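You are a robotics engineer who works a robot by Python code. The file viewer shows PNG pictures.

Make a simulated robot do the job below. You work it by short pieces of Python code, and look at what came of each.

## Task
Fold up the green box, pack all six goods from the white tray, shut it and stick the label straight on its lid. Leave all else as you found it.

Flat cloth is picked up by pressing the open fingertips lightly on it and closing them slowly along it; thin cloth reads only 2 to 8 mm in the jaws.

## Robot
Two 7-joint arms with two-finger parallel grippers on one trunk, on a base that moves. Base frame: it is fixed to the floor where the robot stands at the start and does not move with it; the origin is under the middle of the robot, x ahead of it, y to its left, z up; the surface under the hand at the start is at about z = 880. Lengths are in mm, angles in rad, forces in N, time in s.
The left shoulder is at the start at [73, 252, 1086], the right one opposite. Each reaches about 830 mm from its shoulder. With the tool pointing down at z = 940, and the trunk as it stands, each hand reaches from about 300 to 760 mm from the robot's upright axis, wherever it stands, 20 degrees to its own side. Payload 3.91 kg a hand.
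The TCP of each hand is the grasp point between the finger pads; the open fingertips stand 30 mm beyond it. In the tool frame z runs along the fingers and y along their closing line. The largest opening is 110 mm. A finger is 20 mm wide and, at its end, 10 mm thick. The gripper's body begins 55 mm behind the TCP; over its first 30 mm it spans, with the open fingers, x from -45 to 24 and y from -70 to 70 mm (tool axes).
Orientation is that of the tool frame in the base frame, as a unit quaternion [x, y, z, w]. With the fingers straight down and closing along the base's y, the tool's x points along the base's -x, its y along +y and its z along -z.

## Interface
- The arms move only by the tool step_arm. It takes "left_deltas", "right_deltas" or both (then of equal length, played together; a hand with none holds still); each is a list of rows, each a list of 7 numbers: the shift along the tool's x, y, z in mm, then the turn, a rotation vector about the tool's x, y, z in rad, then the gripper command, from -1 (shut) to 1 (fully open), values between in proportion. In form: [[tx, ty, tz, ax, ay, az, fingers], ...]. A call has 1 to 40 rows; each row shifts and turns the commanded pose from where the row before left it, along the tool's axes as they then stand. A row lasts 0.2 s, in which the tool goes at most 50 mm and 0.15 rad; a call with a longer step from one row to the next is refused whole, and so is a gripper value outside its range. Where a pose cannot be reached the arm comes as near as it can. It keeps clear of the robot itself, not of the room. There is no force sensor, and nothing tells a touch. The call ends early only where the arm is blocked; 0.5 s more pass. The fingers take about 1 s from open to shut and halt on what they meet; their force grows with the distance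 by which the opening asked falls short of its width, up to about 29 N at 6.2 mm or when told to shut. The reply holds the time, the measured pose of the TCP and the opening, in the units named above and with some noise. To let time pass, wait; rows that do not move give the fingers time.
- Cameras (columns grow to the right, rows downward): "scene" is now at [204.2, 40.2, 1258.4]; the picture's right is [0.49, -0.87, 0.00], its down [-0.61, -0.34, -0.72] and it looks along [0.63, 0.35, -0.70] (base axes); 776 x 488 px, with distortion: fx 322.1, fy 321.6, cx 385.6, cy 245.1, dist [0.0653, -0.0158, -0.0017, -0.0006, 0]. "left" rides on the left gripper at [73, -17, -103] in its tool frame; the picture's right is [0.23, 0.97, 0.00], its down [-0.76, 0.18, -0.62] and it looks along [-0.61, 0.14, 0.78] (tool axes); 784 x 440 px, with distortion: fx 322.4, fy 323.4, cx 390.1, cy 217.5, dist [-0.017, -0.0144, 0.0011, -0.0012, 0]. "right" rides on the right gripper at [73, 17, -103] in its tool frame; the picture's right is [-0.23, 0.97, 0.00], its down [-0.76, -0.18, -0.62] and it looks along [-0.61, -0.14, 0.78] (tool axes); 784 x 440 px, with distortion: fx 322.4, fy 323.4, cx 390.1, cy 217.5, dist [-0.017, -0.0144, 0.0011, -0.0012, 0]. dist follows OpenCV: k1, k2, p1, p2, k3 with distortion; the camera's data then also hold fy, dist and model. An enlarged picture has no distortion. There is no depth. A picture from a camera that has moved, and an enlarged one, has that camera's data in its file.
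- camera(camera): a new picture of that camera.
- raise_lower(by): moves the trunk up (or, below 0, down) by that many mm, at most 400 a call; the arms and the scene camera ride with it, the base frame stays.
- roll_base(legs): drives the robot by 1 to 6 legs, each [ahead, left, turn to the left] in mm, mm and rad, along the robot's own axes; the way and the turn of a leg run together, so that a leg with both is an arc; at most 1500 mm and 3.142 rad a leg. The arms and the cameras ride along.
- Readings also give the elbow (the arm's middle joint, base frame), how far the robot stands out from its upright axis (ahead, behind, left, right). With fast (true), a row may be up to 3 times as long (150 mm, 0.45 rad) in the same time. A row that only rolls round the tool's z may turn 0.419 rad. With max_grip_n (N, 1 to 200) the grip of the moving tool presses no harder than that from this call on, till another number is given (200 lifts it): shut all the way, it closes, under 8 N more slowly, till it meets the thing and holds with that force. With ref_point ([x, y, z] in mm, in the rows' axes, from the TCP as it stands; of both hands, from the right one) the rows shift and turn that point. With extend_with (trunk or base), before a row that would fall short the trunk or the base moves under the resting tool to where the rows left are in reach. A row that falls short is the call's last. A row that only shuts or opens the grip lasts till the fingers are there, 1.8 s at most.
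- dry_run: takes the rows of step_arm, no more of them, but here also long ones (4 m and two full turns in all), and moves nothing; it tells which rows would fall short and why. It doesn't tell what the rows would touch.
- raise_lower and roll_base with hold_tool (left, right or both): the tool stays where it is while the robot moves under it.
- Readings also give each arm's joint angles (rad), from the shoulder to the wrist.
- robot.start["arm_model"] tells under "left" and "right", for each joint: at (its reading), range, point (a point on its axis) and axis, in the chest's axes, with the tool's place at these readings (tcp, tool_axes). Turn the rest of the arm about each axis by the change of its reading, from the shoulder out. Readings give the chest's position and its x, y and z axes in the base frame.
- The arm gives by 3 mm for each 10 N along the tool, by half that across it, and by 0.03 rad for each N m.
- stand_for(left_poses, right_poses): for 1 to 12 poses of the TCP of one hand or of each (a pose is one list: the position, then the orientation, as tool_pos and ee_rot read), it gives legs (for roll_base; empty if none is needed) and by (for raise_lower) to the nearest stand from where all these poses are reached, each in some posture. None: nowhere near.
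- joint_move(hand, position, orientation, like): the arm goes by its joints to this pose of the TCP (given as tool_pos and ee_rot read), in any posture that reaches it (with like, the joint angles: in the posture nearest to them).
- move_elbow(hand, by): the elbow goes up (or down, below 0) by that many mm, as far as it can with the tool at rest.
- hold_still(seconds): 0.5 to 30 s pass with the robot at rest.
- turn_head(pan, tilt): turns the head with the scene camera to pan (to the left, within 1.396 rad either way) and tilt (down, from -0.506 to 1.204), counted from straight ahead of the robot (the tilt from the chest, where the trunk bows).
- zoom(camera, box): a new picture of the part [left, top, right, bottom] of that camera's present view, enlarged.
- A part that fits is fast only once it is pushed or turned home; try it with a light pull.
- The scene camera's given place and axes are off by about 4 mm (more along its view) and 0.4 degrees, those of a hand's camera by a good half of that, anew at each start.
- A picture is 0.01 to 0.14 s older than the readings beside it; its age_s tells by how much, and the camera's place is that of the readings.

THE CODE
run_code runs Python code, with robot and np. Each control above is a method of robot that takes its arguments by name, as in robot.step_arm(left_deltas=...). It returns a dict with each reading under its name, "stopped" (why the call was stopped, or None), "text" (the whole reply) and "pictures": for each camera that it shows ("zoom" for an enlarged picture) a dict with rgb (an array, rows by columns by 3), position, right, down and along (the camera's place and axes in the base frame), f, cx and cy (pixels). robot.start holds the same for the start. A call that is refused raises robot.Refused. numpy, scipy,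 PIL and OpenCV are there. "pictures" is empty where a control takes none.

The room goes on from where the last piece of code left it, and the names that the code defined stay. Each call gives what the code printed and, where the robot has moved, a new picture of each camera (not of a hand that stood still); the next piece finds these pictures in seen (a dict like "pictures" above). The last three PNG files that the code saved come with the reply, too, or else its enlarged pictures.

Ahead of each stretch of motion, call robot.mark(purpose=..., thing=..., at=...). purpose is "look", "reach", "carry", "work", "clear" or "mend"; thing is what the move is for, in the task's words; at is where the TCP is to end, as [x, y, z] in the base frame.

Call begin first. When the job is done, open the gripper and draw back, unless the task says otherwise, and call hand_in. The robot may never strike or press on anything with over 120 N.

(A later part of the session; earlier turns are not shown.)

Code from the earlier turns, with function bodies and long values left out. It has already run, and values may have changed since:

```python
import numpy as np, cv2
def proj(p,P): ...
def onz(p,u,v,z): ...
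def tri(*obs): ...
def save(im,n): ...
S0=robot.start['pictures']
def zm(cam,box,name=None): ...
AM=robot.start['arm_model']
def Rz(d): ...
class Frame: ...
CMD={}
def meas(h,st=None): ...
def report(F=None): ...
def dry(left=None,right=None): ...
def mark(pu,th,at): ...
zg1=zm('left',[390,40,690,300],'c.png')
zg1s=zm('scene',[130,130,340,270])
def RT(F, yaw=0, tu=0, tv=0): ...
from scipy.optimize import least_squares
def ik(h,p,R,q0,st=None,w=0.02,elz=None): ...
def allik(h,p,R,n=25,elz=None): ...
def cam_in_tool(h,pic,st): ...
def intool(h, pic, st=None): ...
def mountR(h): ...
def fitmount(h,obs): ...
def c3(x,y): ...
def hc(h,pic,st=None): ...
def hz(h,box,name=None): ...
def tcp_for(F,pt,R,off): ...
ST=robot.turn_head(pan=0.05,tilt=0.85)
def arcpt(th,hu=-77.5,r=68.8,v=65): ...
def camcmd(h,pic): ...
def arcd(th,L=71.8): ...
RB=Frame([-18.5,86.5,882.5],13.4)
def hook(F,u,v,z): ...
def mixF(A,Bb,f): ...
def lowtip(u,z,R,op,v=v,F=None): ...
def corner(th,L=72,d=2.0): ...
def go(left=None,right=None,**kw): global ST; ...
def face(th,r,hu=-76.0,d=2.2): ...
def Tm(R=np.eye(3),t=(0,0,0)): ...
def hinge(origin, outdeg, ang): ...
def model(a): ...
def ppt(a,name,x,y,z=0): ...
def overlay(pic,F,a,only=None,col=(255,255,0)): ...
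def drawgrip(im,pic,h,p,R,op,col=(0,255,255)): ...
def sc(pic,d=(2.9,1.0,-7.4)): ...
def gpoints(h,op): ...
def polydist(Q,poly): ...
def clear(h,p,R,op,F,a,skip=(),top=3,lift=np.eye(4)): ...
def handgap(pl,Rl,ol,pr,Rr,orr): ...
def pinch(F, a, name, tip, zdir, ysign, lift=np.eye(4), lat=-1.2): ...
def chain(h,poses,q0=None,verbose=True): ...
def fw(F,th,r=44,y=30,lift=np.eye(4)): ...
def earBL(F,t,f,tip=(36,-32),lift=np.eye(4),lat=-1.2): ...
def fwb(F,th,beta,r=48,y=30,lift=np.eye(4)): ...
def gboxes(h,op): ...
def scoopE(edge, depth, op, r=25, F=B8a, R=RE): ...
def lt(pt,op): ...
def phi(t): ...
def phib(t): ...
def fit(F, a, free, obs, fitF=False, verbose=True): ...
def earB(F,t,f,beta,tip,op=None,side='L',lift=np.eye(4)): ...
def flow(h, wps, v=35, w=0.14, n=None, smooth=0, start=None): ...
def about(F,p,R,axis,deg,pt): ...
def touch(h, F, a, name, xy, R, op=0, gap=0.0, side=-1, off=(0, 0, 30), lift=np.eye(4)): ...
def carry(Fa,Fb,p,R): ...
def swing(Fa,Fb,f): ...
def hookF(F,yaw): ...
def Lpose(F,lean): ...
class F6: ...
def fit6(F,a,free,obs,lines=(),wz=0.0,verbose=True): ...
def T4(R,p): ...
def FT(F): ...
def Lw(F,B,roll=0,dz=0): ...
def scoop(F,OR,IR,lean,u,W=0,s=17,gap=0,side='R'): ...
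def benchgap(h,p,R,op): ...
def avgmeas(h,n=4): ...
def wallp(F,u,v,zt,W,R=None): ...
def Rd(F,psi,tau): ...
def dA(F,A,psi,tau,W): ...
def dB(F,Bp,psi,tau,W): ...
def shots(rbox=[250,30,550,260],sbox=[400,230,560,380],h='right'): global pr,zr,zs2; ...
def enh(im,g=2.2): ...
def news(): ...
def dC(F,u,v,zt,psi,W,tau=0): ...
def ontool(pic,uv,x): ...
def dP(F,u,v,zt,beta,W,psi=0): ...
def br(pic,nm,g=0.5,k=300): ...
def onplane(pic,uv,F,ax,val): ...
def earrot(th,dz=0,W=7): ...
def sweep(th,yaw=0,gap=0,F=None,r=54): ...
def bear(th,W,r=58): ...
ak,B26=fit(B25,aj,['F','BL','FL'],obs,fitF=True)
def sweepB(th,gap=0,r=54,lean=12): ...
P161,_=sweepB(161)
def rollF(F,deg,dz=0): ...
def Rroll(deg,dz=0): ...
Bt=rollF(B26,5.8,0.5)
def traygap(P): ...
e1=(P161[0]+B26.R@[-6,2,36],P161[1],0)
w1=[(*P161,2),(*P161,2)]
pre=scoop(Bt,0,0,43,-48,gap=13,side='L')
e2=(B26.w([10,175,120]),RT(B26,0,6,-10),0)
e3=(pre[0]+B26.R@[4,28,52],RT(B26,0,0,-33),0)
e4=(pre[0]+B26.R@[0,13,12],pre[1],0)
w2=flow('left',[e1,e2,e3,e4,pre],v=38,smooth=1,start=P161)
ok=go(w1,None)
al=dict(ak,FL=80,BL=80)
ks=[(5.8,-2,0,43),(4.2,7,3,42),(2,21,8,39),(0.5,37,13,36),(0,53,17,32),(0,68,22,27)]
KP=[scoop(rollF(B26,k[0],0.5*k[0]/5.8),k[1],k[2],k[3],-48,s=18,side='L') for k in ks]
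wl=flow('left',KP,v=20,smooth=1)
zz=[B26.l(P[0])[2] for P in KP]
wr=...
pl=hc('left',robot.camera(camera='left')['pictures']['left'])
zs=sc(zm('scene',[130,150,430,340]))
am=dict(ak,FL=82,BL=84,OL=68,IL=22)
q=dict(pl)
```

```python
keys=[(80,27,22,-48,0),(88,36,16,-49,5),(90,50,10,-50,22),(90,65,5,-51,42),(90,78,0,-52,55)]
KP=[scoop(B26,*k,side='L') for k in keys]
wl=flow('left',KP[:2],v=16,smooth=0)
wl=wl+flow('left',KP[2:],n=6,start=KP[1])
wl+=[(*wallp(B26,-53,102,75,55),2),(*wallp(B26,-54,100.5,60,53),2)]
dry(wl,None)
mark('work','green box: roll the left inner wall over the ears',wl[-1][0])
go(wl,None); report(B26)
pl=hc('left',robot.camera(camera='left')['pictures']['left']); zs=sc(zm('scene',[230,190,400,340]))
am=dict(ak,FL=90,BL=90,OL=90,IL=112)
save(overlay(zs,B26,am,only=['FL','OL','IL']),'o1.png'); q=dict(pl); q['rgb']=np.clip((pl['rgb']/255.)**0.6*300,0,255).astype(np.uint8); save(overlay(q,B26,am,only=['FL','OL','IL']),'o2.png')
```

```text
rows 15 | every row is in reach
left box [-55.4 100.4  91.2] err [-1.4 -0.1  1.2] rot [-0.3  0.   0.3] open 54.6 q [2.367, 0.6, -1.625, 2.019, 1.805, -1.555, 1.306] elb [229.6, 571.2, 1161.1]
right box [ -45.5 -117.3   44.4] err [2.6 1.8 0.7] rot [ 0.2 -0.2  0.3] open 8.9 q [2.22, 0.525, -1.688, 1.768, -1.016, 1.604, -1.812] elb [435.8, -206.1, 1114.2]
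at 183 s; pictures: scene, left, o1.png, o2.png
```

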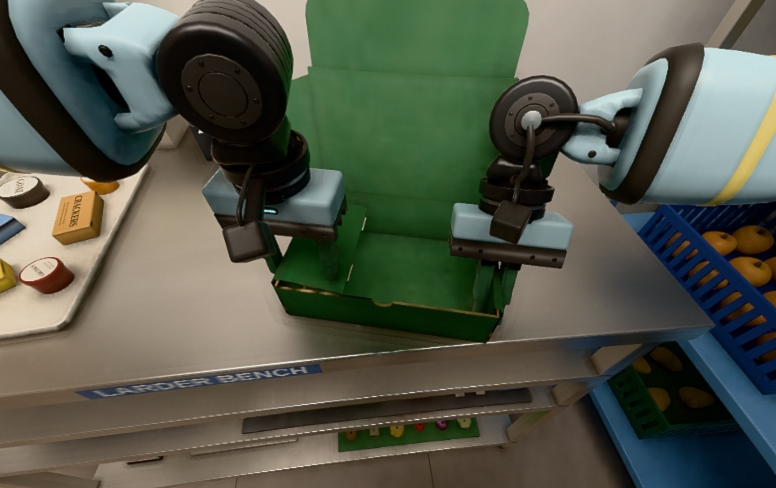

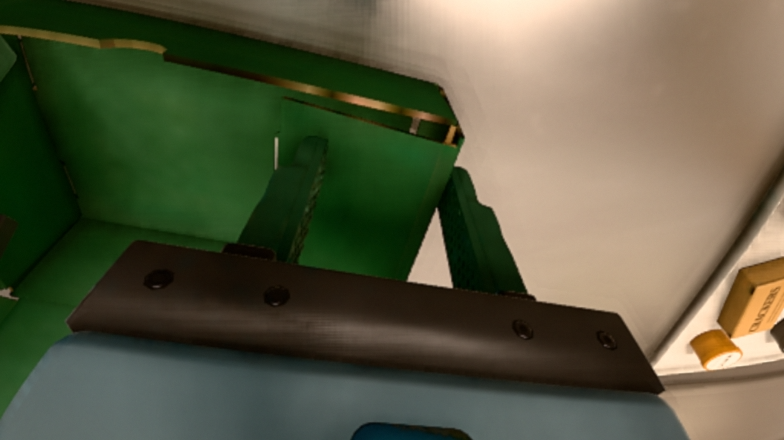

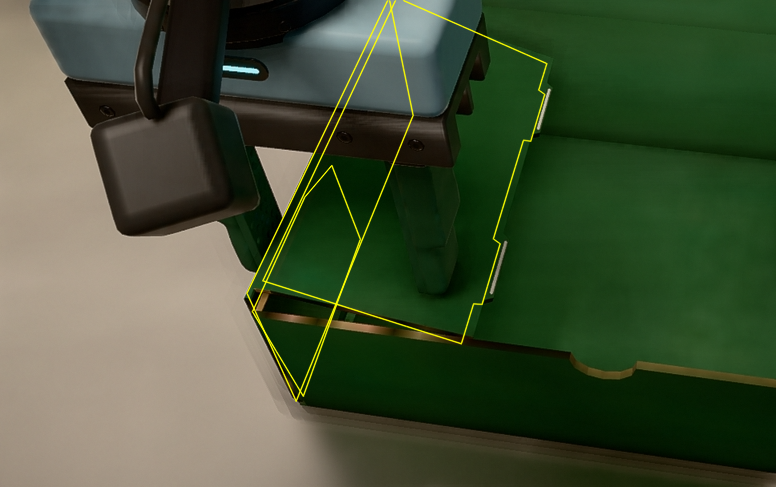

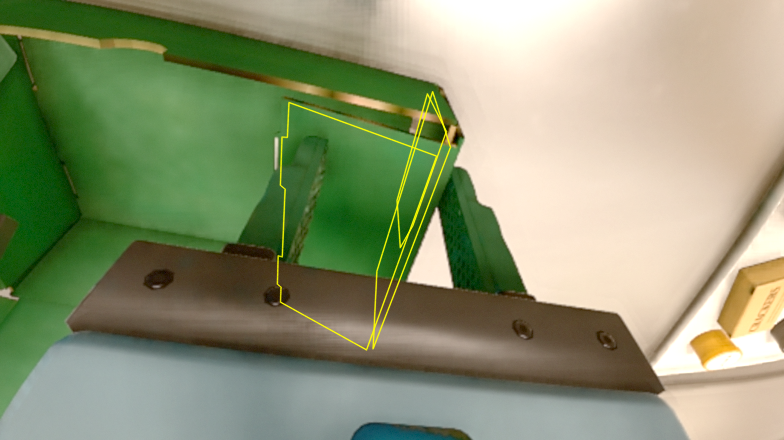

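```python
wl=[(*dP(B26,-55,103,41,10,46),2),(*dP(B26,-57,109.5,29,19,33),3),(*dP(B26,-58,116,21,26,20),3),(*dP(B26,-58,119.8,18,28,3),3),(*dP(B26,-58,119.8,18,28,3),1),(*dP(B26,-58,119.8,2,28,3),4)]
for P in wl: print(handgap(*P[:3],*CMD['right'][:2],9),end=' ')
dry(wl,None)
mark('work','green box: press the left inner wall out against the ears and its top down',wl[-1][0])
go(wl,None); report(B26); news()
p,R=meas('left'); print('tip',B26.l(p+30*R[:,2]).round(1))
pl=hc('left',robot.camera(camera='left')['pictures']['left'])
zs3=sc(zm('scene',[262,268,302,296])); br(zs3,'zs3.png')
z3=hz('left',[350,60,490,180]); br(z3,'z3.png')
```

```text
112 119 125 129 129 129 rows 16 | every row is in reach
left box [-43.7 119.3  42.5] err [ 0.3 -0.5 14. ] rot [-0.6 -0.6 -0.1] open 11.8 q [2.213, 0.515, -1.688, 1.655, 2.072, -1.74, 1.038] elb [256.3, 553.7, 1111.2]
right box [ -47.3 -120.3   44.9] err [ 0.8 -1.1  1.2] rot [ 0.2 -0.3 -0.1] open 8.9 q [2.234, 0.525, -1.7, 1.768, -1.005, 1.599, -1.815] elb [433.2, -209.7, 1117.3]
NEWS []
tip [-57.5 119.   15.9]
at 187 s; pictures: scene, left, zs3.png, z3.png
```

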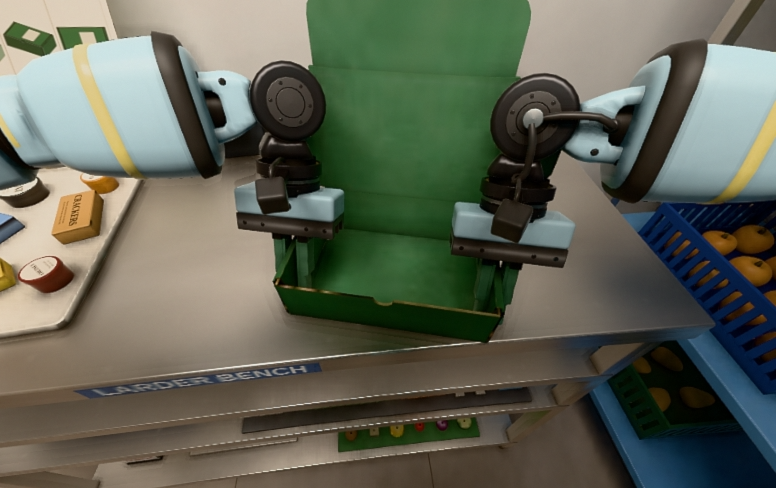

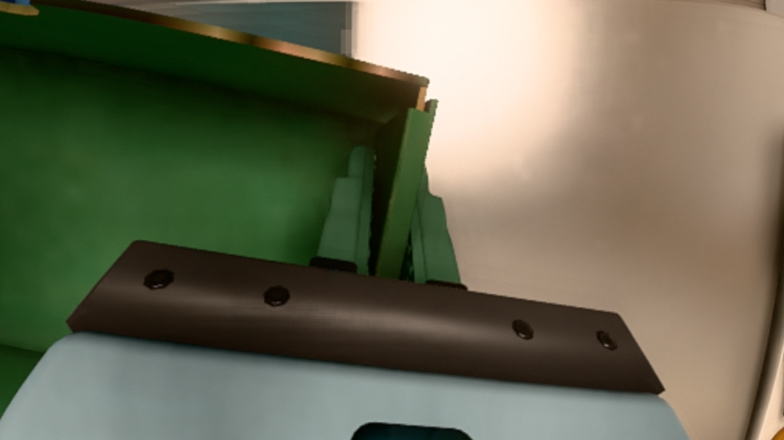

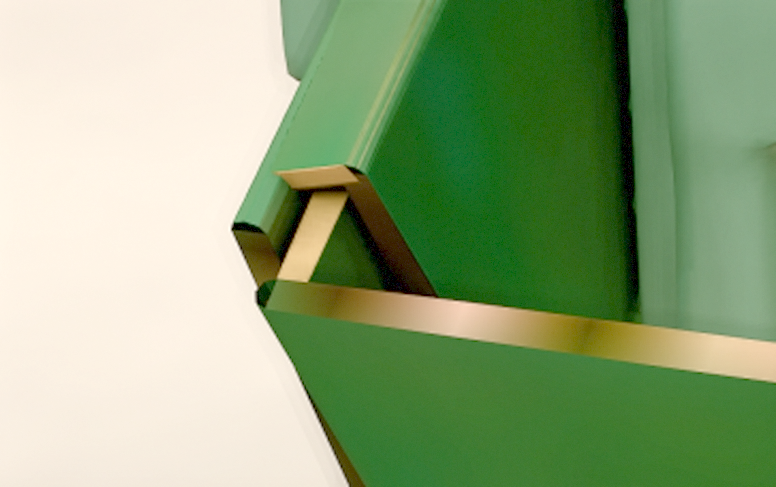

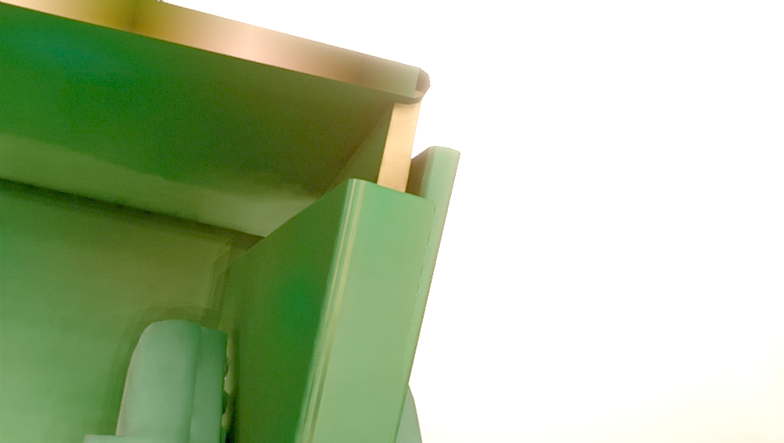

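```python
wl=[(*dP(B26,-58,119.8,17,28,0),2),(*dP(B26,-58,119.8,17.5,28,0),2)]
mark('work','green box: press the left inner wall right out against the ears',wl[-1][0])
go(wl,None); report(B26)
zs3=sc(zm('scene',[262,250,322,296])); br(zs3,'zs3.png')
pl=hc('left',robot.camera(camera='left')['pictures']['left'])
z3=hz('left',[330,70,490,280]); br(z3,'z3.png')
pr=hc('right',robot.camera(camera='right')['pictures']['right']); save(pr['rgb'],'pr.png')
```

```text
left box [-45.1 121.4  44.2] err [-1.2  1.6  0.2] rot [ 0.2 -0.6  0.2] open 8.8 q [2.22, 0.518, -1.686, 1.665, 2.072, -1.749, 1.056] elb [254.2, 553.8, 1114.7]
right box [ -47.4 -117.8   45.7] err [0.7 1.4 2. ] rot [ 0.4 -0.2  0.2] open 8.9 q [2.236, 0.527, -1.698, 1.772, -1.004, 1.599, -1.817] elb [435.5, -209.1, 1118.5]
at 188 s; pictures: scene, zs3.png, z3.png, pr.png
```

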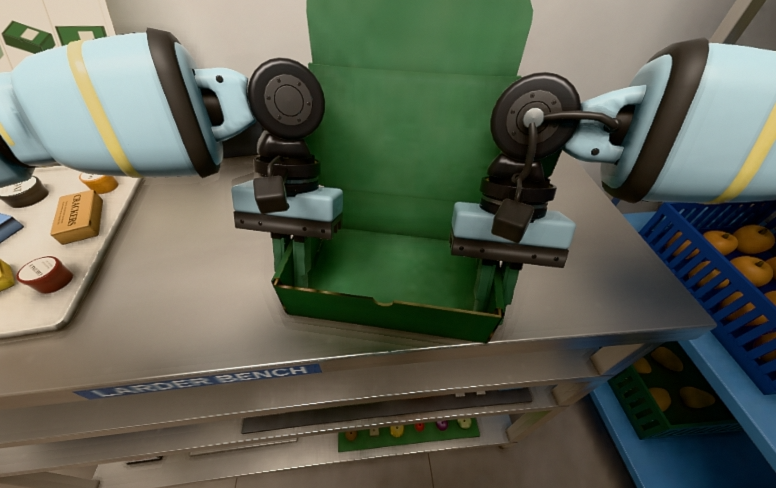

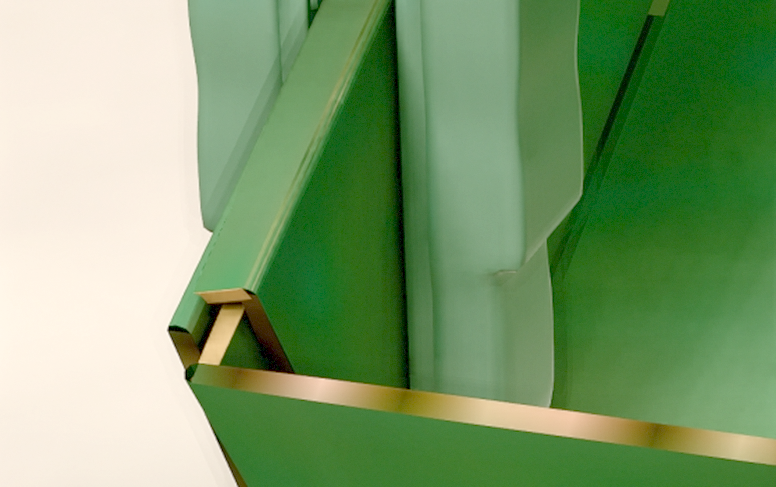

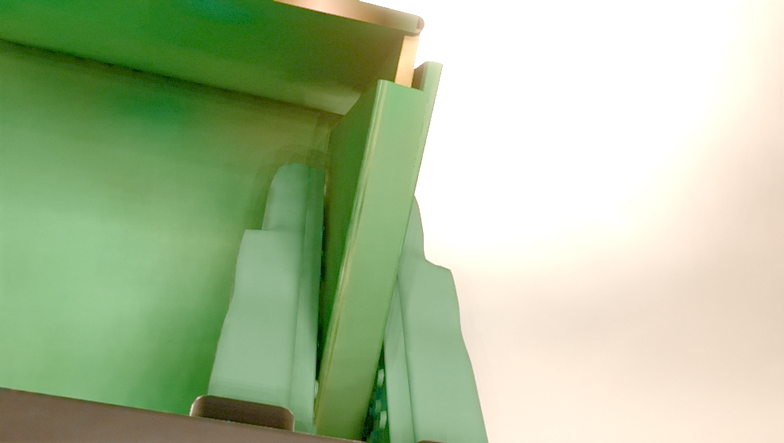

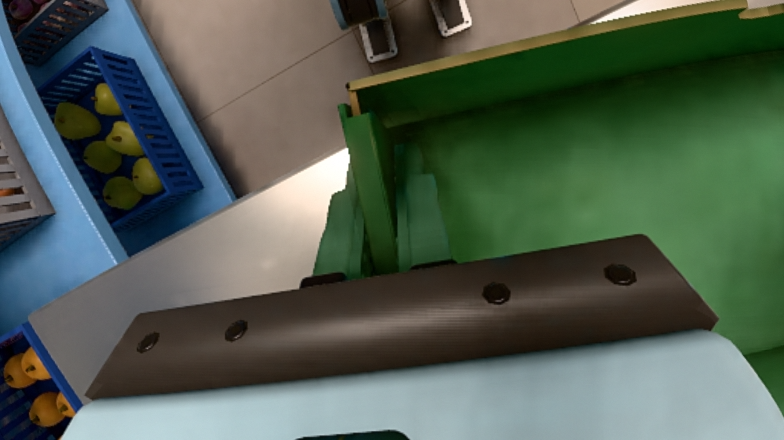

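```python
wl=[(*dP(B26,-58,120.3,0,28,0),4)]
mark('work','green box: press the left wall\'s top down until its tabs are home',wl[-1][0])
go(wl,None); report(B26)
p,R=meas('left'); print('tip',B26.l(p+30*R[:,2]).round(1))
zs3=sc(zm('scene',[262,268,302,296])); br(zs3,'zs3.png')
```

```text
left box [-44.4 121.8  41.1] err [-0.4  1.5 14.6] rot [ 0.2 -0.7 -0. ] open 9.0 q [2.208, 0.511, -1.7, 1.656, 2.061, -1.737, 1.04] elb [254.4, 550.1, 1114.1]
right box [ -47.6 -118.    45.4] err [0.5 1.2 1.7] rot [ 0.1 -0.3  0.2] open 8.9 q [2.225, 0.524, -1.705, 1.765, -1.011, 1.593, -1.822] elb [434.9, -208.9, 1120.2]
tip [-58.1 121.8  14.5]
at 189 s; pictures: scene, left, zs3.png
```

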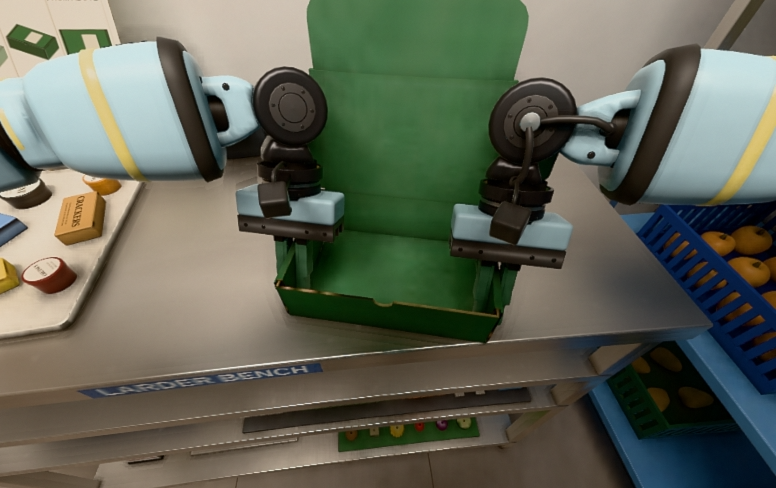

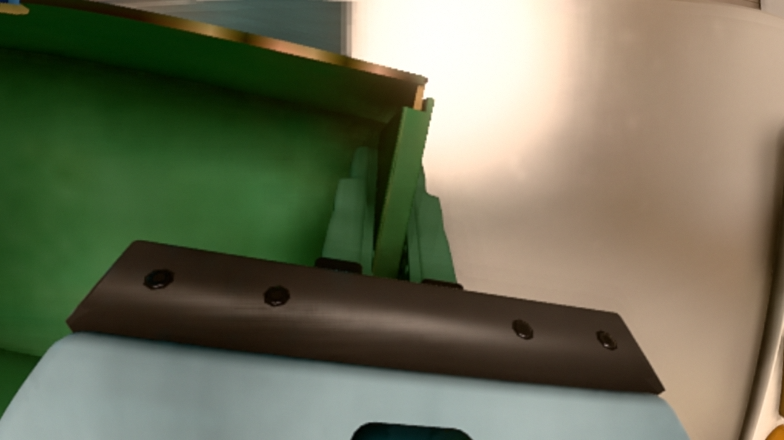

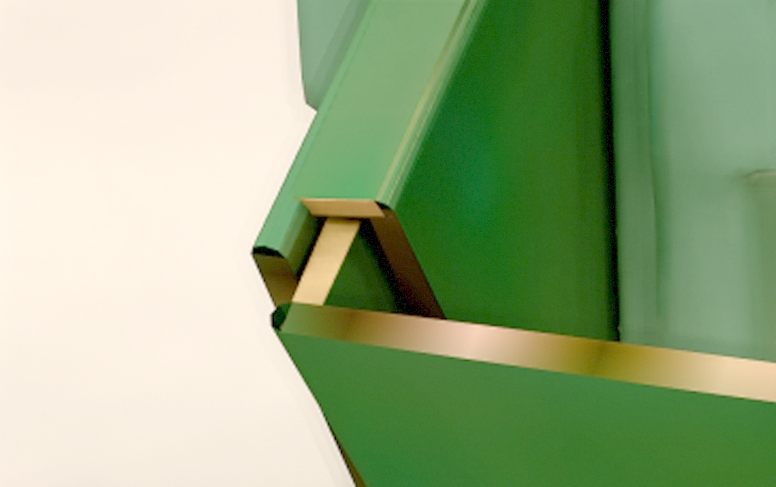

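```python
a_,b_=onplane(zs3,(375,201),B26,0,-75.5),onplane(zs3,(301,199),B26,0,-75.5); print(a_,b_,np.degrees(np.arctan2(a_[2]-b_[2],b_[1]-a_[1])).round(1))
save(zg1['rgb'],'a.png'); save(zg1s['rgb'],'b.png'); save(S0['rgb'] if 'rgb' in S0 else S0['scene']['rgb'],'c.png')
print(zg1['position'],zg1s['position'])
```

```text
[-75.5        114.40271107  70.3097956 ] [-75.5        119.99725969  69.26051765] 10.6
[ 249.1  549.9 1120.7] [ 169.7  173.2 1258.4]
at 189 s; pictures: a.png, b.png, c.png
```

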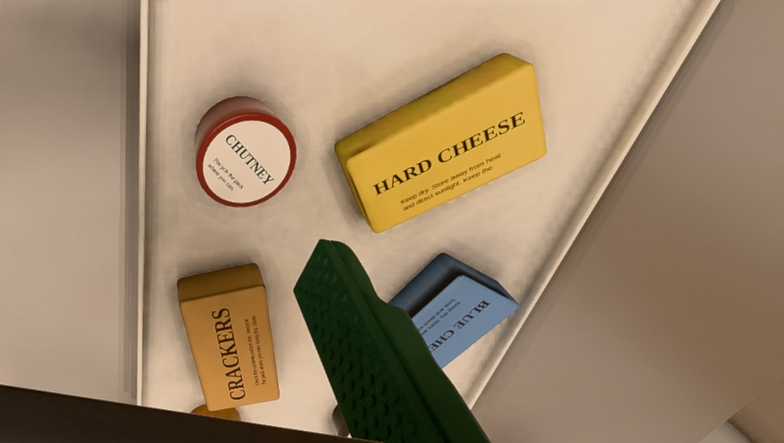

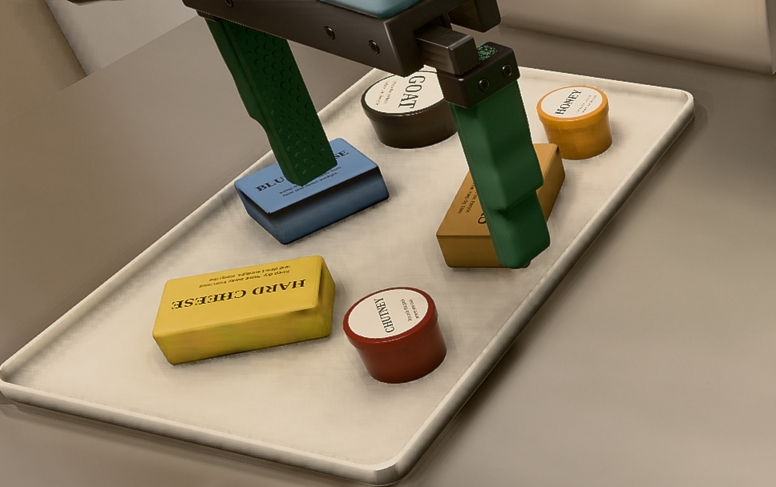

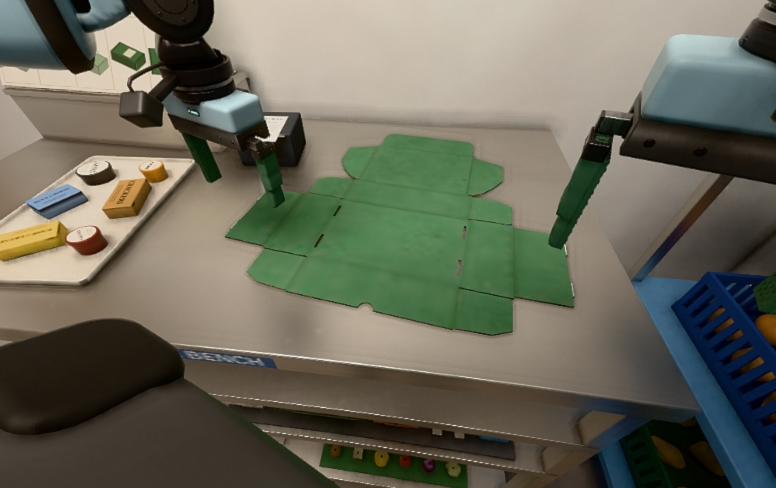

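```python
g1=zg1; g2=zg1s
for nm,a_,b_ in(('hardA',(347,162),(325,295)),('hardB',(531,62),(154,334)),('hardC',(547,154),(165,280)),('hardD',(377,233),(321,256)),('chut',(246,159),(390,318)),('crk nl',(266,284),(437,236)),('crk fr',(208,410),(556,144)),('blue l',(518,303),(234,181)),('blue n',(445,276),(268,213))):
    X,e=tri((g1,*a_),(g2,*b_)); print(nm,X.round(0),RB.l(X).round(0),e)
for nm,uv,z in(('goat',(410,92),920),('honey',(573,103),920),('blue far',(350,140),912),('blue r',(378,166),912)):
    X=onz(g2,*uv,z); print(nm,X.round(0),RB.l(X).round(0))
q0=np.array(ST['left_joint angles'])
for nm,xy in(('goat',(615,625)),('honey',(650,520)),('blue',(520,600))):
    for yaw in(0,45,-30):
        for lean in(0,12):
            for z in(30,130):
                q,e,er,_=ik('left',RB.w([*xy,z]),RT(RB,yaw,lean),q0); print(nm,yaw,lean,z,round(e,1),round(er,3),end=' | ')
        print()
```

```text
hardA [294. 669. 911.] [439. 495.  28.] [3.8, 3.8]
hardB [230. 707. 907.] [385. 546.  25.] [0.9, 0.9]
hardC [251. 745. 907.] [415. 578.  25.] [0.4, 0.4]
hardD [314. 710. 904.] [468. 530.  22.] [0.9, 0.9]
chut [310. 632. 909.] [446. 455.  27.] [1.2, 1.2]
crk nl [363. 681. 904.] [509. 490.  21.] [1.5, 1.5]
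crk fr [456. 704. 908.] [604. 490.  25.] [1.2, 1.2]
blue l [311. 795. 914.] [485. 613.  31.] [1.2, 1.2]
blue n [311. 745. 918.] [473. 565.  35.] [1.8, 1.8]
goat [423. 799. 920.] [595. 591.  38.]
honey [481. 717. 920.] [632. 497.  38.]
blue far [377. 790. 912.] [547. 592.  30.]
blue r [374. 753. 912.] [536. 557.  30.]
goat 0 0 30 8.6 0.041 | goat 0 0 130 13.7 0.065 | goat 0 12 30 0.0 0.0 | goat 0 12 130 0.0 0.0 | 
goat 45 0 30 8.6 0.041 | goat 45 0 130 13.7 0.065 | goat 45 12 30 0.0 0.0 | goat 45 12 130 0.0 0.0 | 
goat -30 0 30 8.7 0.041 | goat -30 0 130 13.7 0.065 | goat -30 12 30 0.0 0.0 | goat -30 12 130 0.0 0.0 | 
honey 0 0 30 0.0 0.0 | honey 0 0 130 2.5 0.012 | honey 0 12 30 0.0 0.0 | honey 0 12 130 0.0 0.0 | 
honey 45 0 30 0.0 0.0 | honey 45 0 130 2.5 0.012 | honey 45 12 30 0.0 0.0 | honey 45 12 130 0.0 0.0 | 
honey -30 0 30 0.0 0.0 | honey -30 0 130 2.6 0.012 | honey -30 12 30 0.0 0.0 | honey -30 12 130 0.0 0.0 | 
blue 0 0 30 0.0 0.0 | blue 0 0 130 0.0 0.0 | blue 0 12 30 0.0 0.0 | blue 0 12 130 0.0 0.0 | 
blue 45 0 30 0.0 0.0 | blue 45 0 130 0.0 0.0 | blue 45 12 30 0.0 0.0 | blue 45 12 130 0.0 0.0 | 
blue -30 0 30 0.0 0.0 | blue -30 0 130 0.0 0.0 | blue -30 12 30 0.0 0.0 | blue -30 12 130 0.0 0.0 |
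at 189 s; pictures: none, as the robot has not moved
```

```python
a0=dict(F=85,B=85,D=0,OR=90,IR=180,OL=90,IL=180,FR=90,BR=90,FL=90,BL=90,WR=5,WL=0,T=0)
def wingp(F,h,W,D,lean=28,tip=(40,104),ys=-1,a=None):
    a_=dict(a or a0,D=D,WL=W,WR=W); s,c=np.sin(np.radians(lean)),np.cos(np.radians(lean))
    if h=='left': return pinch(F,a_,'WL',(tip[0],-tip[1]),(-s,c),ys),a_
    return pinch(F,a_,'WR',tip,(-s,-c),ys),a_
rg={h:np.array(AM[h]['range']) for h in('left','right')}; print(rg)
def testseq(h,poses,q=None):
    q=np.array(ST[h+'_joint angles']) if q is None else q; out=[]
    for p,R in poses:
        q,e,er,pts=ik(h,p,R,q); m=np.minimum(q-rg[h][:,0],rg[h][:,1]-q); out.append((round(e),round(er,2),int(m.argmin())+1,round(float(m.min()),2)))
    return out,q
for bx,by in((480,10),(530,30),(570,30)):
    Fx=Frame(RB.w([bx,by,0]),RB.deg)
    for h,ys in(('left',-1),('right',-1),('right',1)):
        for lean in(15,28):
            seq=[(0,0),(30,0),(60,0),(93,0),(93,20),(93,38),(93,55)]
            PS=[wingp(Fx,h,W,D,lean,ys=ys) for W,D in seq]
            print(bx,h,ys,lean,testseq(h,[x[0] for x in PS])[0])
            if bx==530: print('    ',[clear(h,*x[0],2,Fx,x[1],skip=('WL','WR'),top=1)[0] for x in PS])
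```

```text
{'left': array([[-1.15192,  2.96706],
       [-0.40143,  2.56563],
       [-2.56563,  2.56563],
       [ 0.03491,  2.51327],
       [-2.86234,  2.86234],
       [-2.00713,  2.00713],
       [-3.00197,  3.00197]]), 'right': array([[-1.15192,  2.96706],
       [-0.40143,  2.56563],
       [-2.56563,  2.56563],
       [ 0.03491,  2.51327],
       [-2.86234,  2.86234],
       [-2.00713,  2.00713],
       [-3.00197,  3.00197]])}
480 left -1 15 [(0, np.float64(0.0), 6, 0.2), (0, np.float64(0.0), 6, 0.3), (0, np.float64(0.0), 6, 0.33), (0, np.float64(0.0), 6, 0.28), (0, np.float64(0.0), 6, 0.39), (0, np.float64(0.0), 4, 0.1), (16, np.float64(0.06), 4, 0.0)]
480 left -1 28 [(0, np.float64(0.0), 6, 0.3), (0, np.float64(0.0), 6, 0.47), (0, np.float64(0.0), 6, 0.46), (0, np.float64(0.0), 6, 0.29), (0, np.float64(0.0), 4, 0.26), (1, np.float64(0.0), 4, 0.0), (20, np.float64(0.07), 4, 0.0)]
480 right -1 15 [(0, np.float64(0.0), 6, 0.4), (0, np.float64(0.0), 1, 0.33), (0, np.float64(0.0), 1, 0.21), (0, np.float64(0.0), 1, 0.11), (0, np.float64(0.0), 1, 0.0), (0, np.float64(0.0), 1, 0.03), (8, np.float64(0.03), 4, 0.0)]
480 right -1 28 [(0, np.float64(0.0), 1, 0.48), (0, np.float64(0.0), 1, 0.32), (0, np.float64(0.0), 1, 0.16), (0, np.float64(0.0), 1, 0.04), (0, np.float64(0.0), 1, 0.0), (0, np.float64(0.0), 4, 0.03), (11, np.float64(0.04), 4, 0.0)]
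480 right 1 15 [(71, np.float64(0.5), 6, 0.0), (13, np.float64(0.1), 7, 0.0), (0, np.float64(0.0), 6, 0.01), (0, np.float64(0.0), 6, 0.0), (0, np.float64(0.0), 6, 0.07), (0, np.float64(0.0), 6, 0.05), (8, np.float64(0.03), 4, 0.0)]
480 right 1 28 [(70, np.float64(0.5), 7, 0.0), (11, np.float64(0.09), 7, 0.0), (0, np.float64(0.0), 6, 0.21), (0, np.float64(0.0), 6, 0.06), (0, np.float64(0.0), 6, 0.08), (0, np.float64(0.0), 6, 0.02), (11, np.float64(0.04), 4, 0.0)]
530 left -1 15 [(0, np.float64(0.0), 6, 0.16), (0, np.float64(0.0), 6, 0.28), (0, np.float64(0.0), 6, 0.32), (0, np.float64(0.0), 6, 0.28), (0, np.float64(0.0), 6, 0.42), (0, np.float64(0.0), 4, 0.23), (0, np.float64(0.0), 4, 0.03)]
     [(25, 'side', 'T'), (25, 'side', 'T'), (23, 'side', 'T'), (19, 'side', 'T'), (19, 'side', 'T'), (19, 'side', 'T'), (19, 'side', 'T')]
530 left -1 28 [(0, np.float64(0.0), 6, 0.28), (0, np.float64(0.0), 6, 0.51), (0, np.float64(0.0), 6, 0.54), (0, np.float64(0.0), 6, 0.4), (0, np.float64(0.0), 4, 0.4), (0, np.float64(0.0), 4, 0.11), (0, np.float64(0.0), 4, 0.01)]
     [(31, 'tip+1', 'D'), (31, 'tip-1', 'D'), (31, 'tip-1', 'D'), (31, 'tip-1', 'D'), (31, 'tip-1', 'D'), (31, 'tip-1', 'D'), (23, 'tip+1', 'SL')]
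530 right -1 15 [(0, np.float64(0.0), 6, 0.34), (0, np.float64(0.0), 1, 0.37), (0, np.float64(0.0), 1, 0.25), (0, np.float64(0.0), 1, 0.17), (0, np.float64(0.0), 1, 0.03), (0, np.float64(0.0), 1, 0.04), (0, np.float64(0.0), 4, 0.14)]
     [(28, 'cam', 'T'), (28, 'cam', 'T'), (28, 'cam', 'T'), (27, 'cam', 'T'), (27, 'cam', 'T'), (27, 'cam', 'T'), (24, 'tip+1', 'SR')]
530 right -1 28 [(0, np.float64(0.0), 6, 0.46), (0, np.float64(0.0), 1, 0.38), (0, np.float64(0.0), 1, 0.22), (0, np.float64(0.0), 1, 0.1), (0, np.float64(0.0), 1, 0.02), (0, np.float64(0.0), 1, 0.09), (0, np.float64(0.0), 4, 0.12)]
     [(31, 'tip-1', 'D'), (31, 'tip-1', 'D'), (31, 'tip-1', 'D'), (31, 'tip-1', 'D'), (31, 'tip-1', 'D'), (31, 'tip-1', 'D'), (23, 'tip+1', 'SR')]
530 right 1 15 [(76, np.float64(0.62), 7, 0.0), (25, np.float64(0.19), 7, 0.0), (0, np.float64(0.0), 6, 0.15), (0, np.float64(0.0), 6, 0.08), (0, np.float64(0.0), 6, 0.16), (0, np.float64(0.0), 6, 0.17), (0, np.float64(0.0), 6, 0.12)]
     [(25, 'side', 'T'), (25, 'side', 'T'), (23, 'side', 'T'), (19, 'side', 'T'), (19, 'side', 'T'), (19, 'side', 'T'), (19, 'side', 'T')]
530 right 1 28 [(70, np.float64(0.62), 7, 0.0), (19, np.float64(0.17), 7, 0.0), (0, np.float64(0.0), 6, 0.33), (0, np.float64(0.0), 6, 0.17), (0, np.float64(0.0), 6, 0.21), (0, np.float64(0.0), 6, 0.16), (0, np.float64(0.0), 5, 0.0)]
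     [(31, 'tip+1', 'D'), (31, 'tip+1', 'D'), (31, 'tip+1', 'D'), (31, 'tip+1', 'D'), (31, 'tip+1', 'D'), (31, 'tip+1', 'D'), (23, 'tip-1', 'SR')]
570 left -1 15 [(0, np.float64(0.0), 6, 0.15), (0, np.float64(0.0), 6, 0.34), (0, np.float64(0.0), 6, 0.41), (0, np.float64(0.0), 6, 0.4), (0, np.float64(0.0), 1, 0.39), (0, np.float64(0.0), 4, 0.36), (0, np.float64(0.0), 4, 0.16)]
570 left -1 28 [(0, np.float64(0.0), 6, 0.23), (0, np.float64(0.0), 6, 0.53), (0, np.float64(0.0), 1, 0.52), (0, np.float64(0.0), 1, 0.44), (0, np.float64(0.0), 1, 0.45), (0, np.float64(0.0), 4, 0.24), (0, np.float64(0.0), 4, 0.13)]
570 right -1 15 [(0, np.float64(0.0), 6, 0.18), (0, np.float64(0.0), 1, 0.44), (0, np.float64(0.0), 1, 0.34), (0, np.float64(0.0), 1, 0.27), (0, np.float64(0.0), 1, 0.13), (0, np.float64(0.0), 1, 0.11), (0, np.float64(0.0), 1, 0.23)]
570 right -1 28 [(0, np.float64(0.0), 6, 0.33), (0, np.float64(0.0), 1, 0.45), (0, np.float64(0.0), 1, 0.29), (0, np.float64(0.0), 1, 0.18), (0, np.float64(0.0), 1, 0.1), (0, np.float64(0.0), 1, 0.17), (0, np.float64(0.0), 5, 0.18)]
570 right 1 15 [(78, np.float64(0.72), 7, 0.0), (35, np.float64(0.28), 7, 0.0), (0, np.float64(0.0), 7, 0.19), (0, np.float64(0.0), 6, 0.17), (0, np.float64(0.0), 6, 0.29), (0, np.float64(0.0), 6, 0.32), (0, np.float64(0.0), 5, 0.16)]
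570 right 1 28 [(71, np.float64(0.71), 7, 0.0), (27, np.float64(0.24), 7, 0.0), (0, np.float64(0.0), 7, 0.31), (0, np.float64(0.0), 6, 0.28), (0, np.float64(0.0), 6, 0.35), (0, np.float64(0.0), 6, 0.31), (0, np.float64(0.0), 5, 0.0)]
at 189 s; pictures: none, as the robot has not moved
```

```python
BX=Frame(RB.w([560,20,0]),RB.deg)
pl_,Rl_=meas('left'); pr_,Rr_=meas('right')
pl_=pl_+[0,0,1.0]; Rl_=CMD['left'][1]; pr_=(pr_+CMD['right'][0])/2; Rr_=CMD['right'][1]
wl=[(pl_,Rl_,0,2)]; wr=[(pr_,Rr_,0,2)]
for f,dz in((0.03,3),(0.2,4),(0.45,4),(0.7,4),(0.92,3),(1,0.5),(1,-0.5)):
    Fm=Frame(B26.w([0,0,0])*(1-f)+BX.w([0,0,0])*f+[0,0,dz],B26.deg*(1-f)+BX.deg*f)
    wl.append((*carry(B26,Fm,pl_,Rl_),0,1)); wr.append((*carry(B26,Fm,pr_,Rr_),0,1))
r=dry(wl,wr)
if 'every row' in r['text']:
    mark('carry','green box: move it away from the bench edge for packing',wl[-1][0])
    go(wl,wr); report(BX)
```

```text
rows 9 | every row is in reach
left box [-44.8 121.9  43.3] err [-0.4  0.1  1.7] rot [-0.1 -0.6  0.1] open 9.0 q [2.217, 0.424, -1.709, 1.323, 2.066, -1.801, 0.923] elb [276.9, 527.7, 1111.0]
right box [ -46.2 -117.9   45.9] err [1.7 0.6 1.9] rot [ 0.  -0.   0.4] open 8.9 q [2.222, 0.314, -1.716, 1.26, -1.042, 1.789, -2.185] elb [445.5, -138.9, 1114.1]
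at 192 s; pictures: scene, right, left
```

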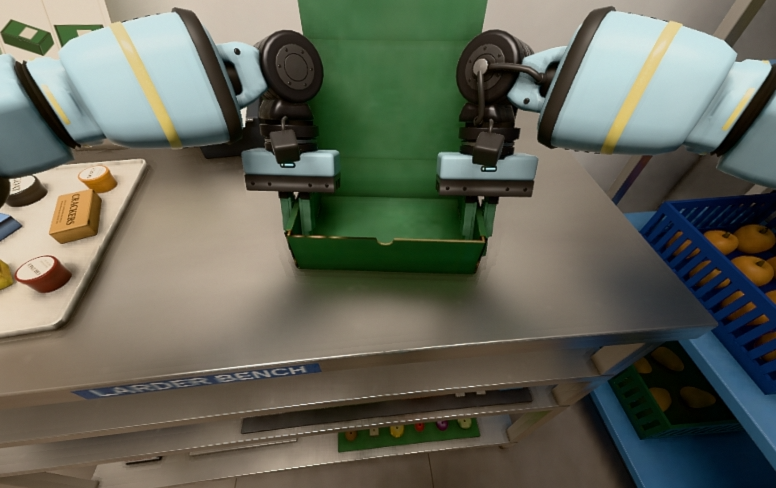

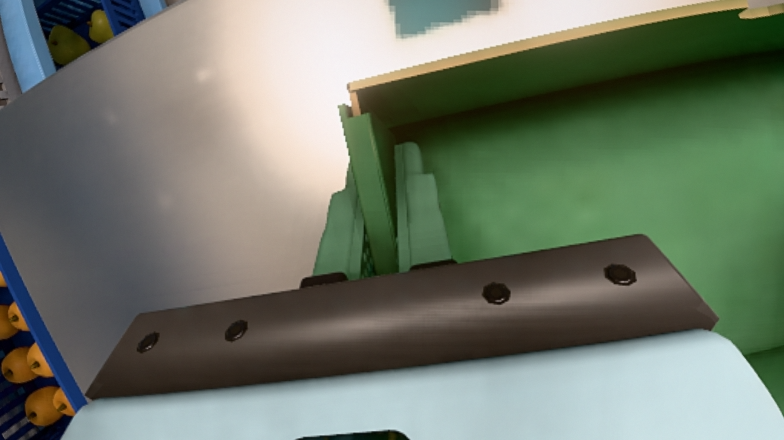

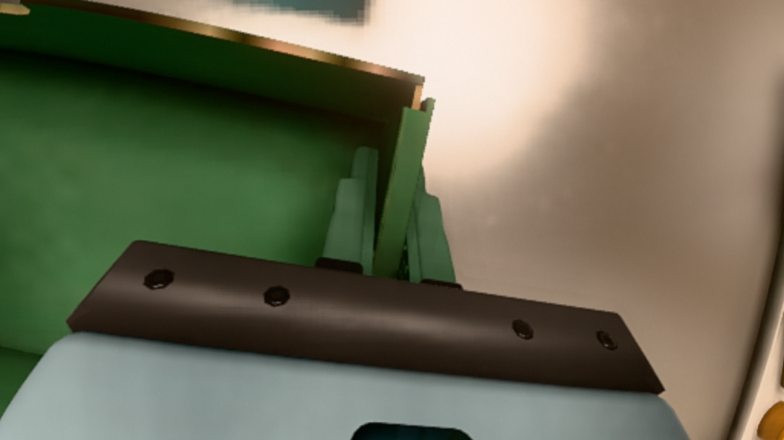

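```python
wl=[(*dP(BX,-58,121,17,27,28),2),(*dP(BX,-56,121,42,18,32),2)]
mark('clear','green box: let go of the left wall',wl[-1][0])
go(wl,None); report(BX)
pl=hc('left',robot.camera(camera='left')['pictures']['left'])
z3=hz('left',[300,90,480,280]); br(z3,'z3.png')
zs3=sc(zm('scene',[275,195,345,255])); br(zs3,'zs3.png')
```

```text
left box [-46.9 121.2  71.5] err [-0.2  0.2  1. ] rot [-0.2  0.1  0.1] open 34.3 q [2.288, 0.489, -1.677, 1.48, 1.995, -1.733, 1.005] elb [259.6, 542.9, 1133.0]
right box [ -47.2 -117.8   45.1] err [0.7 0.8 1.1] rot [ 0.1 -0.3  0.3] open 8.9 q [2.222, 0.316, -1.716, 1.264, -1.045, 1.784, -2.182] elb [444.3, -139.2, 1116.2]
at 193 s; pictures: scene, left, z3.png, zs3.png
```

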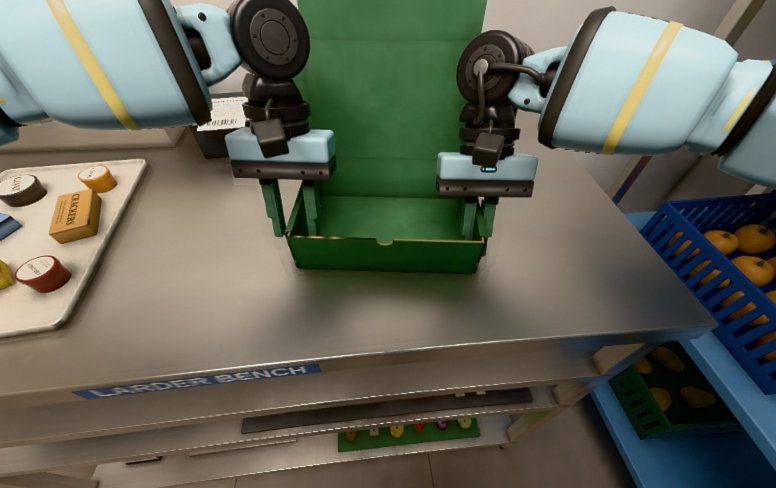

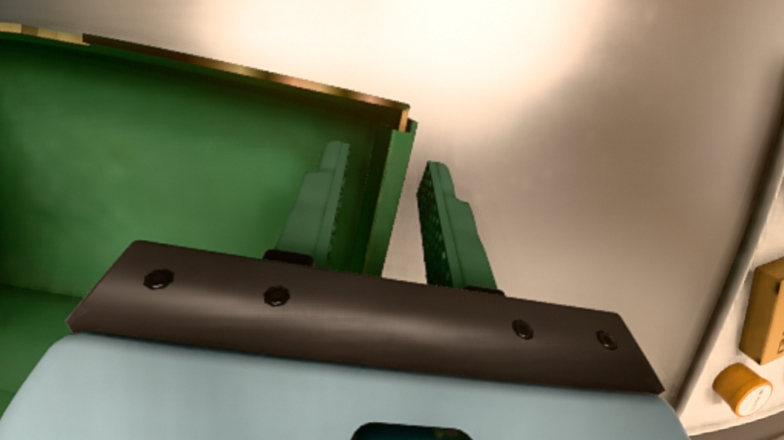

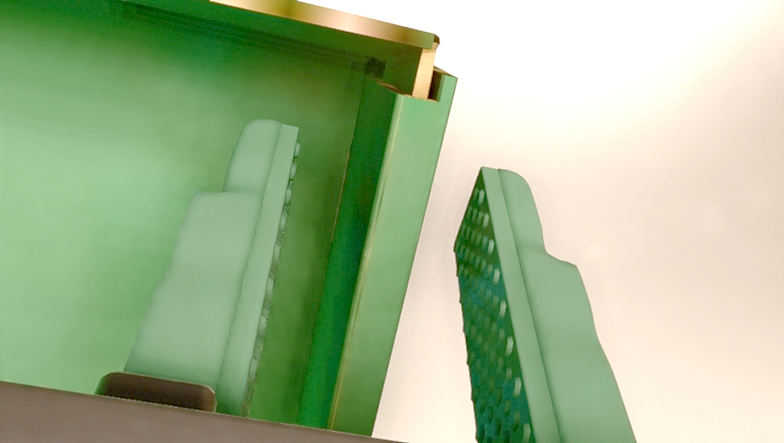

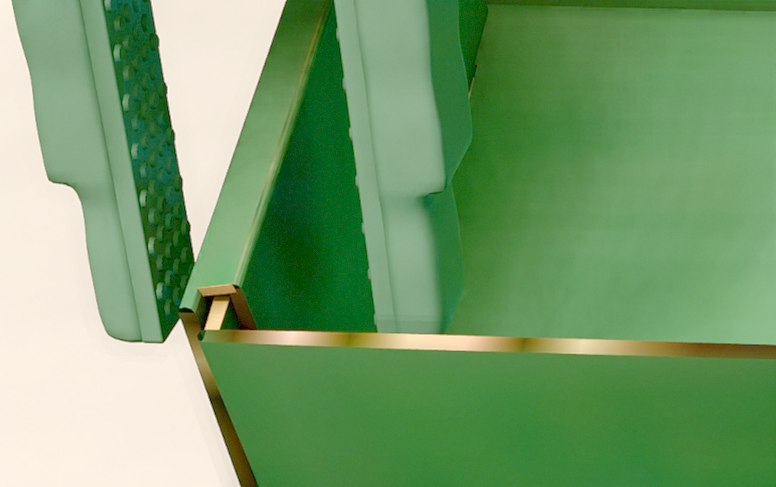

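```python
mark('look','six goods on the white tray',meas('left')[0])
ST=robot.turn_head(pan=0.55,tilt=0.75)
sA=sc(robot.camera(camera='scene')['pictures']['scene'])
uv=proj(sA,RB.w([[380,400,0],[690,400,0],[690,680,0],[380,680,0]])); print(uv.round(0))
x0,y0=uv.min(0)-10; x1,y1=uv.max(0)+10
zA=sc(zm('scene',[max(x0,0),y0,x1,y1])); save(zA['rgb'],'zA.png')
save(overlay(sA,BX,a0),'o1.png')
```

```text
[[245. 272.]
 [361. 179.]
 [266. 146.]
 [135. 212.]]
at 194 s; pictures: scene, zA.png, o1.png
```

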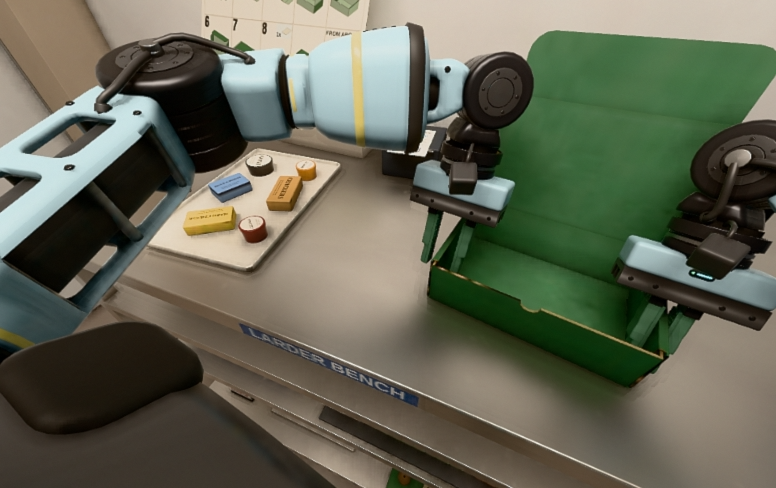

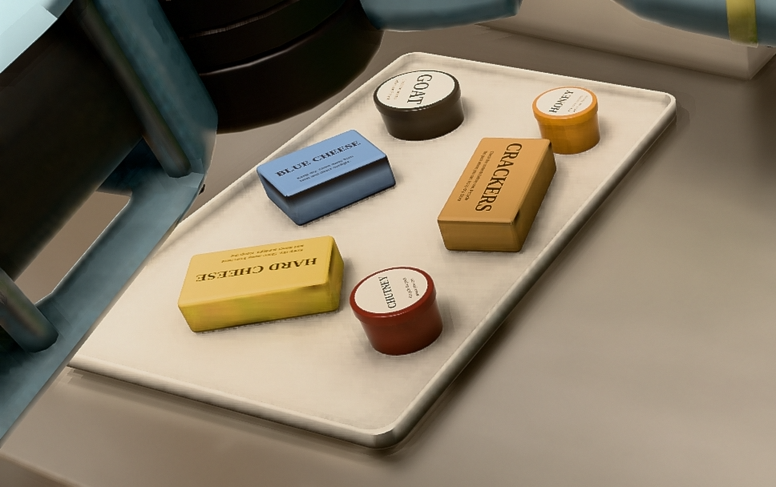

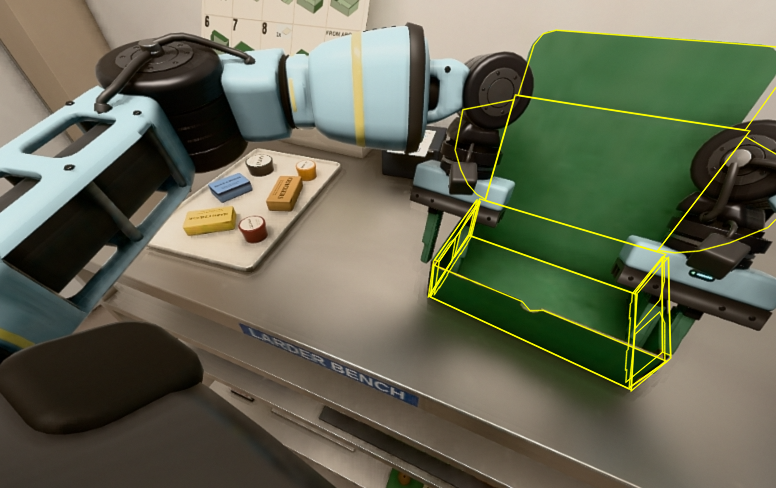

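```python
z0=0.0
def fitbox(obs,x0):
    def P(x,sx,sy,top): return RB.w(np.array([x[0],x[1],z0+top*x[5]])+Rz(x[2])@[sx*x[3]/2,sy*x[4]/2,0])
    def f(x): return np.concatenate([(proj(pic,P(x,*k))[0]-uv)/pic['f']*np.linalg.norm(P(x,*k)-pic['position']) for pic,k,uv in obs])
    s=least_squares(f,x0); print(s.x.round(1),'rms',np.sqrt(np.mean(s.fun**2)).round(1)); return s.x
G={}
# long axis +x of each box frame; sy=+1 is its left
G['hard']=fitbox([(zA,(1,-1,1),(191,255)),(zA,(-1,-1,1),(333,236)),(zA,(-1,1,1),(329,281)),(zA,(1,1,1),(178,304)),(zA,(1,1,0),(192,333)),(zA,(-1,1,0),(340,309)),(zA,(-1,-1,0),(345,262))],[430,540,135,78,45,25])
G['crackers']=fitbox([(zA,(1,1,1),(483,138)),(zA,(1,-1,1),(549,139)),(zA,(-1,-1,1),(513,221)),(zA,(-1,1,1),(437,220)),(zA,(-1,1,0),(445,251)),(zA,(-1,-1,0),(520,251)),(zA,(1,-1,0),(557,168))],[550,480,10,90,42,25])
G['blue']=fitbox([(zA,(-1,1,1),(256,168)),(zA,(1,1,1),(353,129)),(zA,(1,-1,1),(388,158)),(zA,(-1,-1,1),(286,198)),(zA,(-1,-1,0),(298,226)),(zA,(1,-1,0),(397,184))],[510,590,-15,65,45,25])
def fitcyl(pic,ctr,wid,front,wb):
    def f(x):
        C=RB.w([x[0],x[1],z0+x[2]]); Bc=RB.w([x[0],x[1],z0]); d=np.linalg.norm(C-pic['position']); db=np.linalg.norm(Bc-pic['position'])
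        rb=wb/pic['f']*db/2; n=(pic['position']-Bc)*[1,1,0]; n/=np.linalg.norm(n)
        return [*(proj(pic,C)[0]-ctr),(proj(pic,Bc+rb*n)[0]-front)[1]]
    s=least_squares(f,[500,500,30]); x=s.x; d=np.linalg.norm(RB.w([x[0],x[1],x[2]])-pic['position']); D=wid/pic['f']*d
    print(x.round(1),'D',round(D,1),'Db',round(wb/pic['f']*d*1.03,1)); return np.array([x[0],x[1],0,D,D,x[2]])
G['chutney']=fitcyl(zA,(392,292),86,(408,356),78)
G['goat']=fitcyl(zA,(417,90),87,(428,141),79)
G['honey']=fitcyl(zA,(565,103),67,(573,155),57)
def drawG(pic,names=None,GG=None):
    im=np.ascontiguousarray(pic['rgb'].copy())
    for k,x in (GG or G).items():
        if names and k not in names: continue
        if k in('hard','crackers','blue'): Q=np.array([[1,1],[1,-1],[-1,-1],[-1,1],[1,1]])*x[3:5]/2
        else: t=np.linspace(0,2*np.pi,25); Q=np.c_[np.cos(t),np.sin(t)]*x[3]/2
        Q=np.c_[Q,np.zeros(len(Q))]@Rz(x[2]).T+[x[0],x[1],z0+x[5]]
        uv=proj(pic,RB.w(Q))
        if uv.min()>-4e3: cv2.polylines(im,[(uv*16).astype(np.int32)],False,(0,255,255),1,cv2.LINE_AA,4)
    return im
save(drawG(zA),'o1.png'); save(drawG(zg1),'o2.png')
zl=hz('left',[660,230,784,440]); save(drawG(zl),'o3.png')
```

```text
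[428.7 534.5 136.5  73.6  42.6  19.2] rms 0.4
[557.7 486.2  28.5  88.3  43.1  21.1] rms 0.5
[516.1 590.6 -14.6  63.1  45.2  19.5] rms 0.4
[446.8 449.5  26.4] D 47.6 Db 44.4
[605.8 604.4  22.4] D 63.7 Db 59.6
[638.4 503.   26.8] D 45.7 Db 40.0
at 194 s; pictures: o1.png, o2.png, o3.png
```

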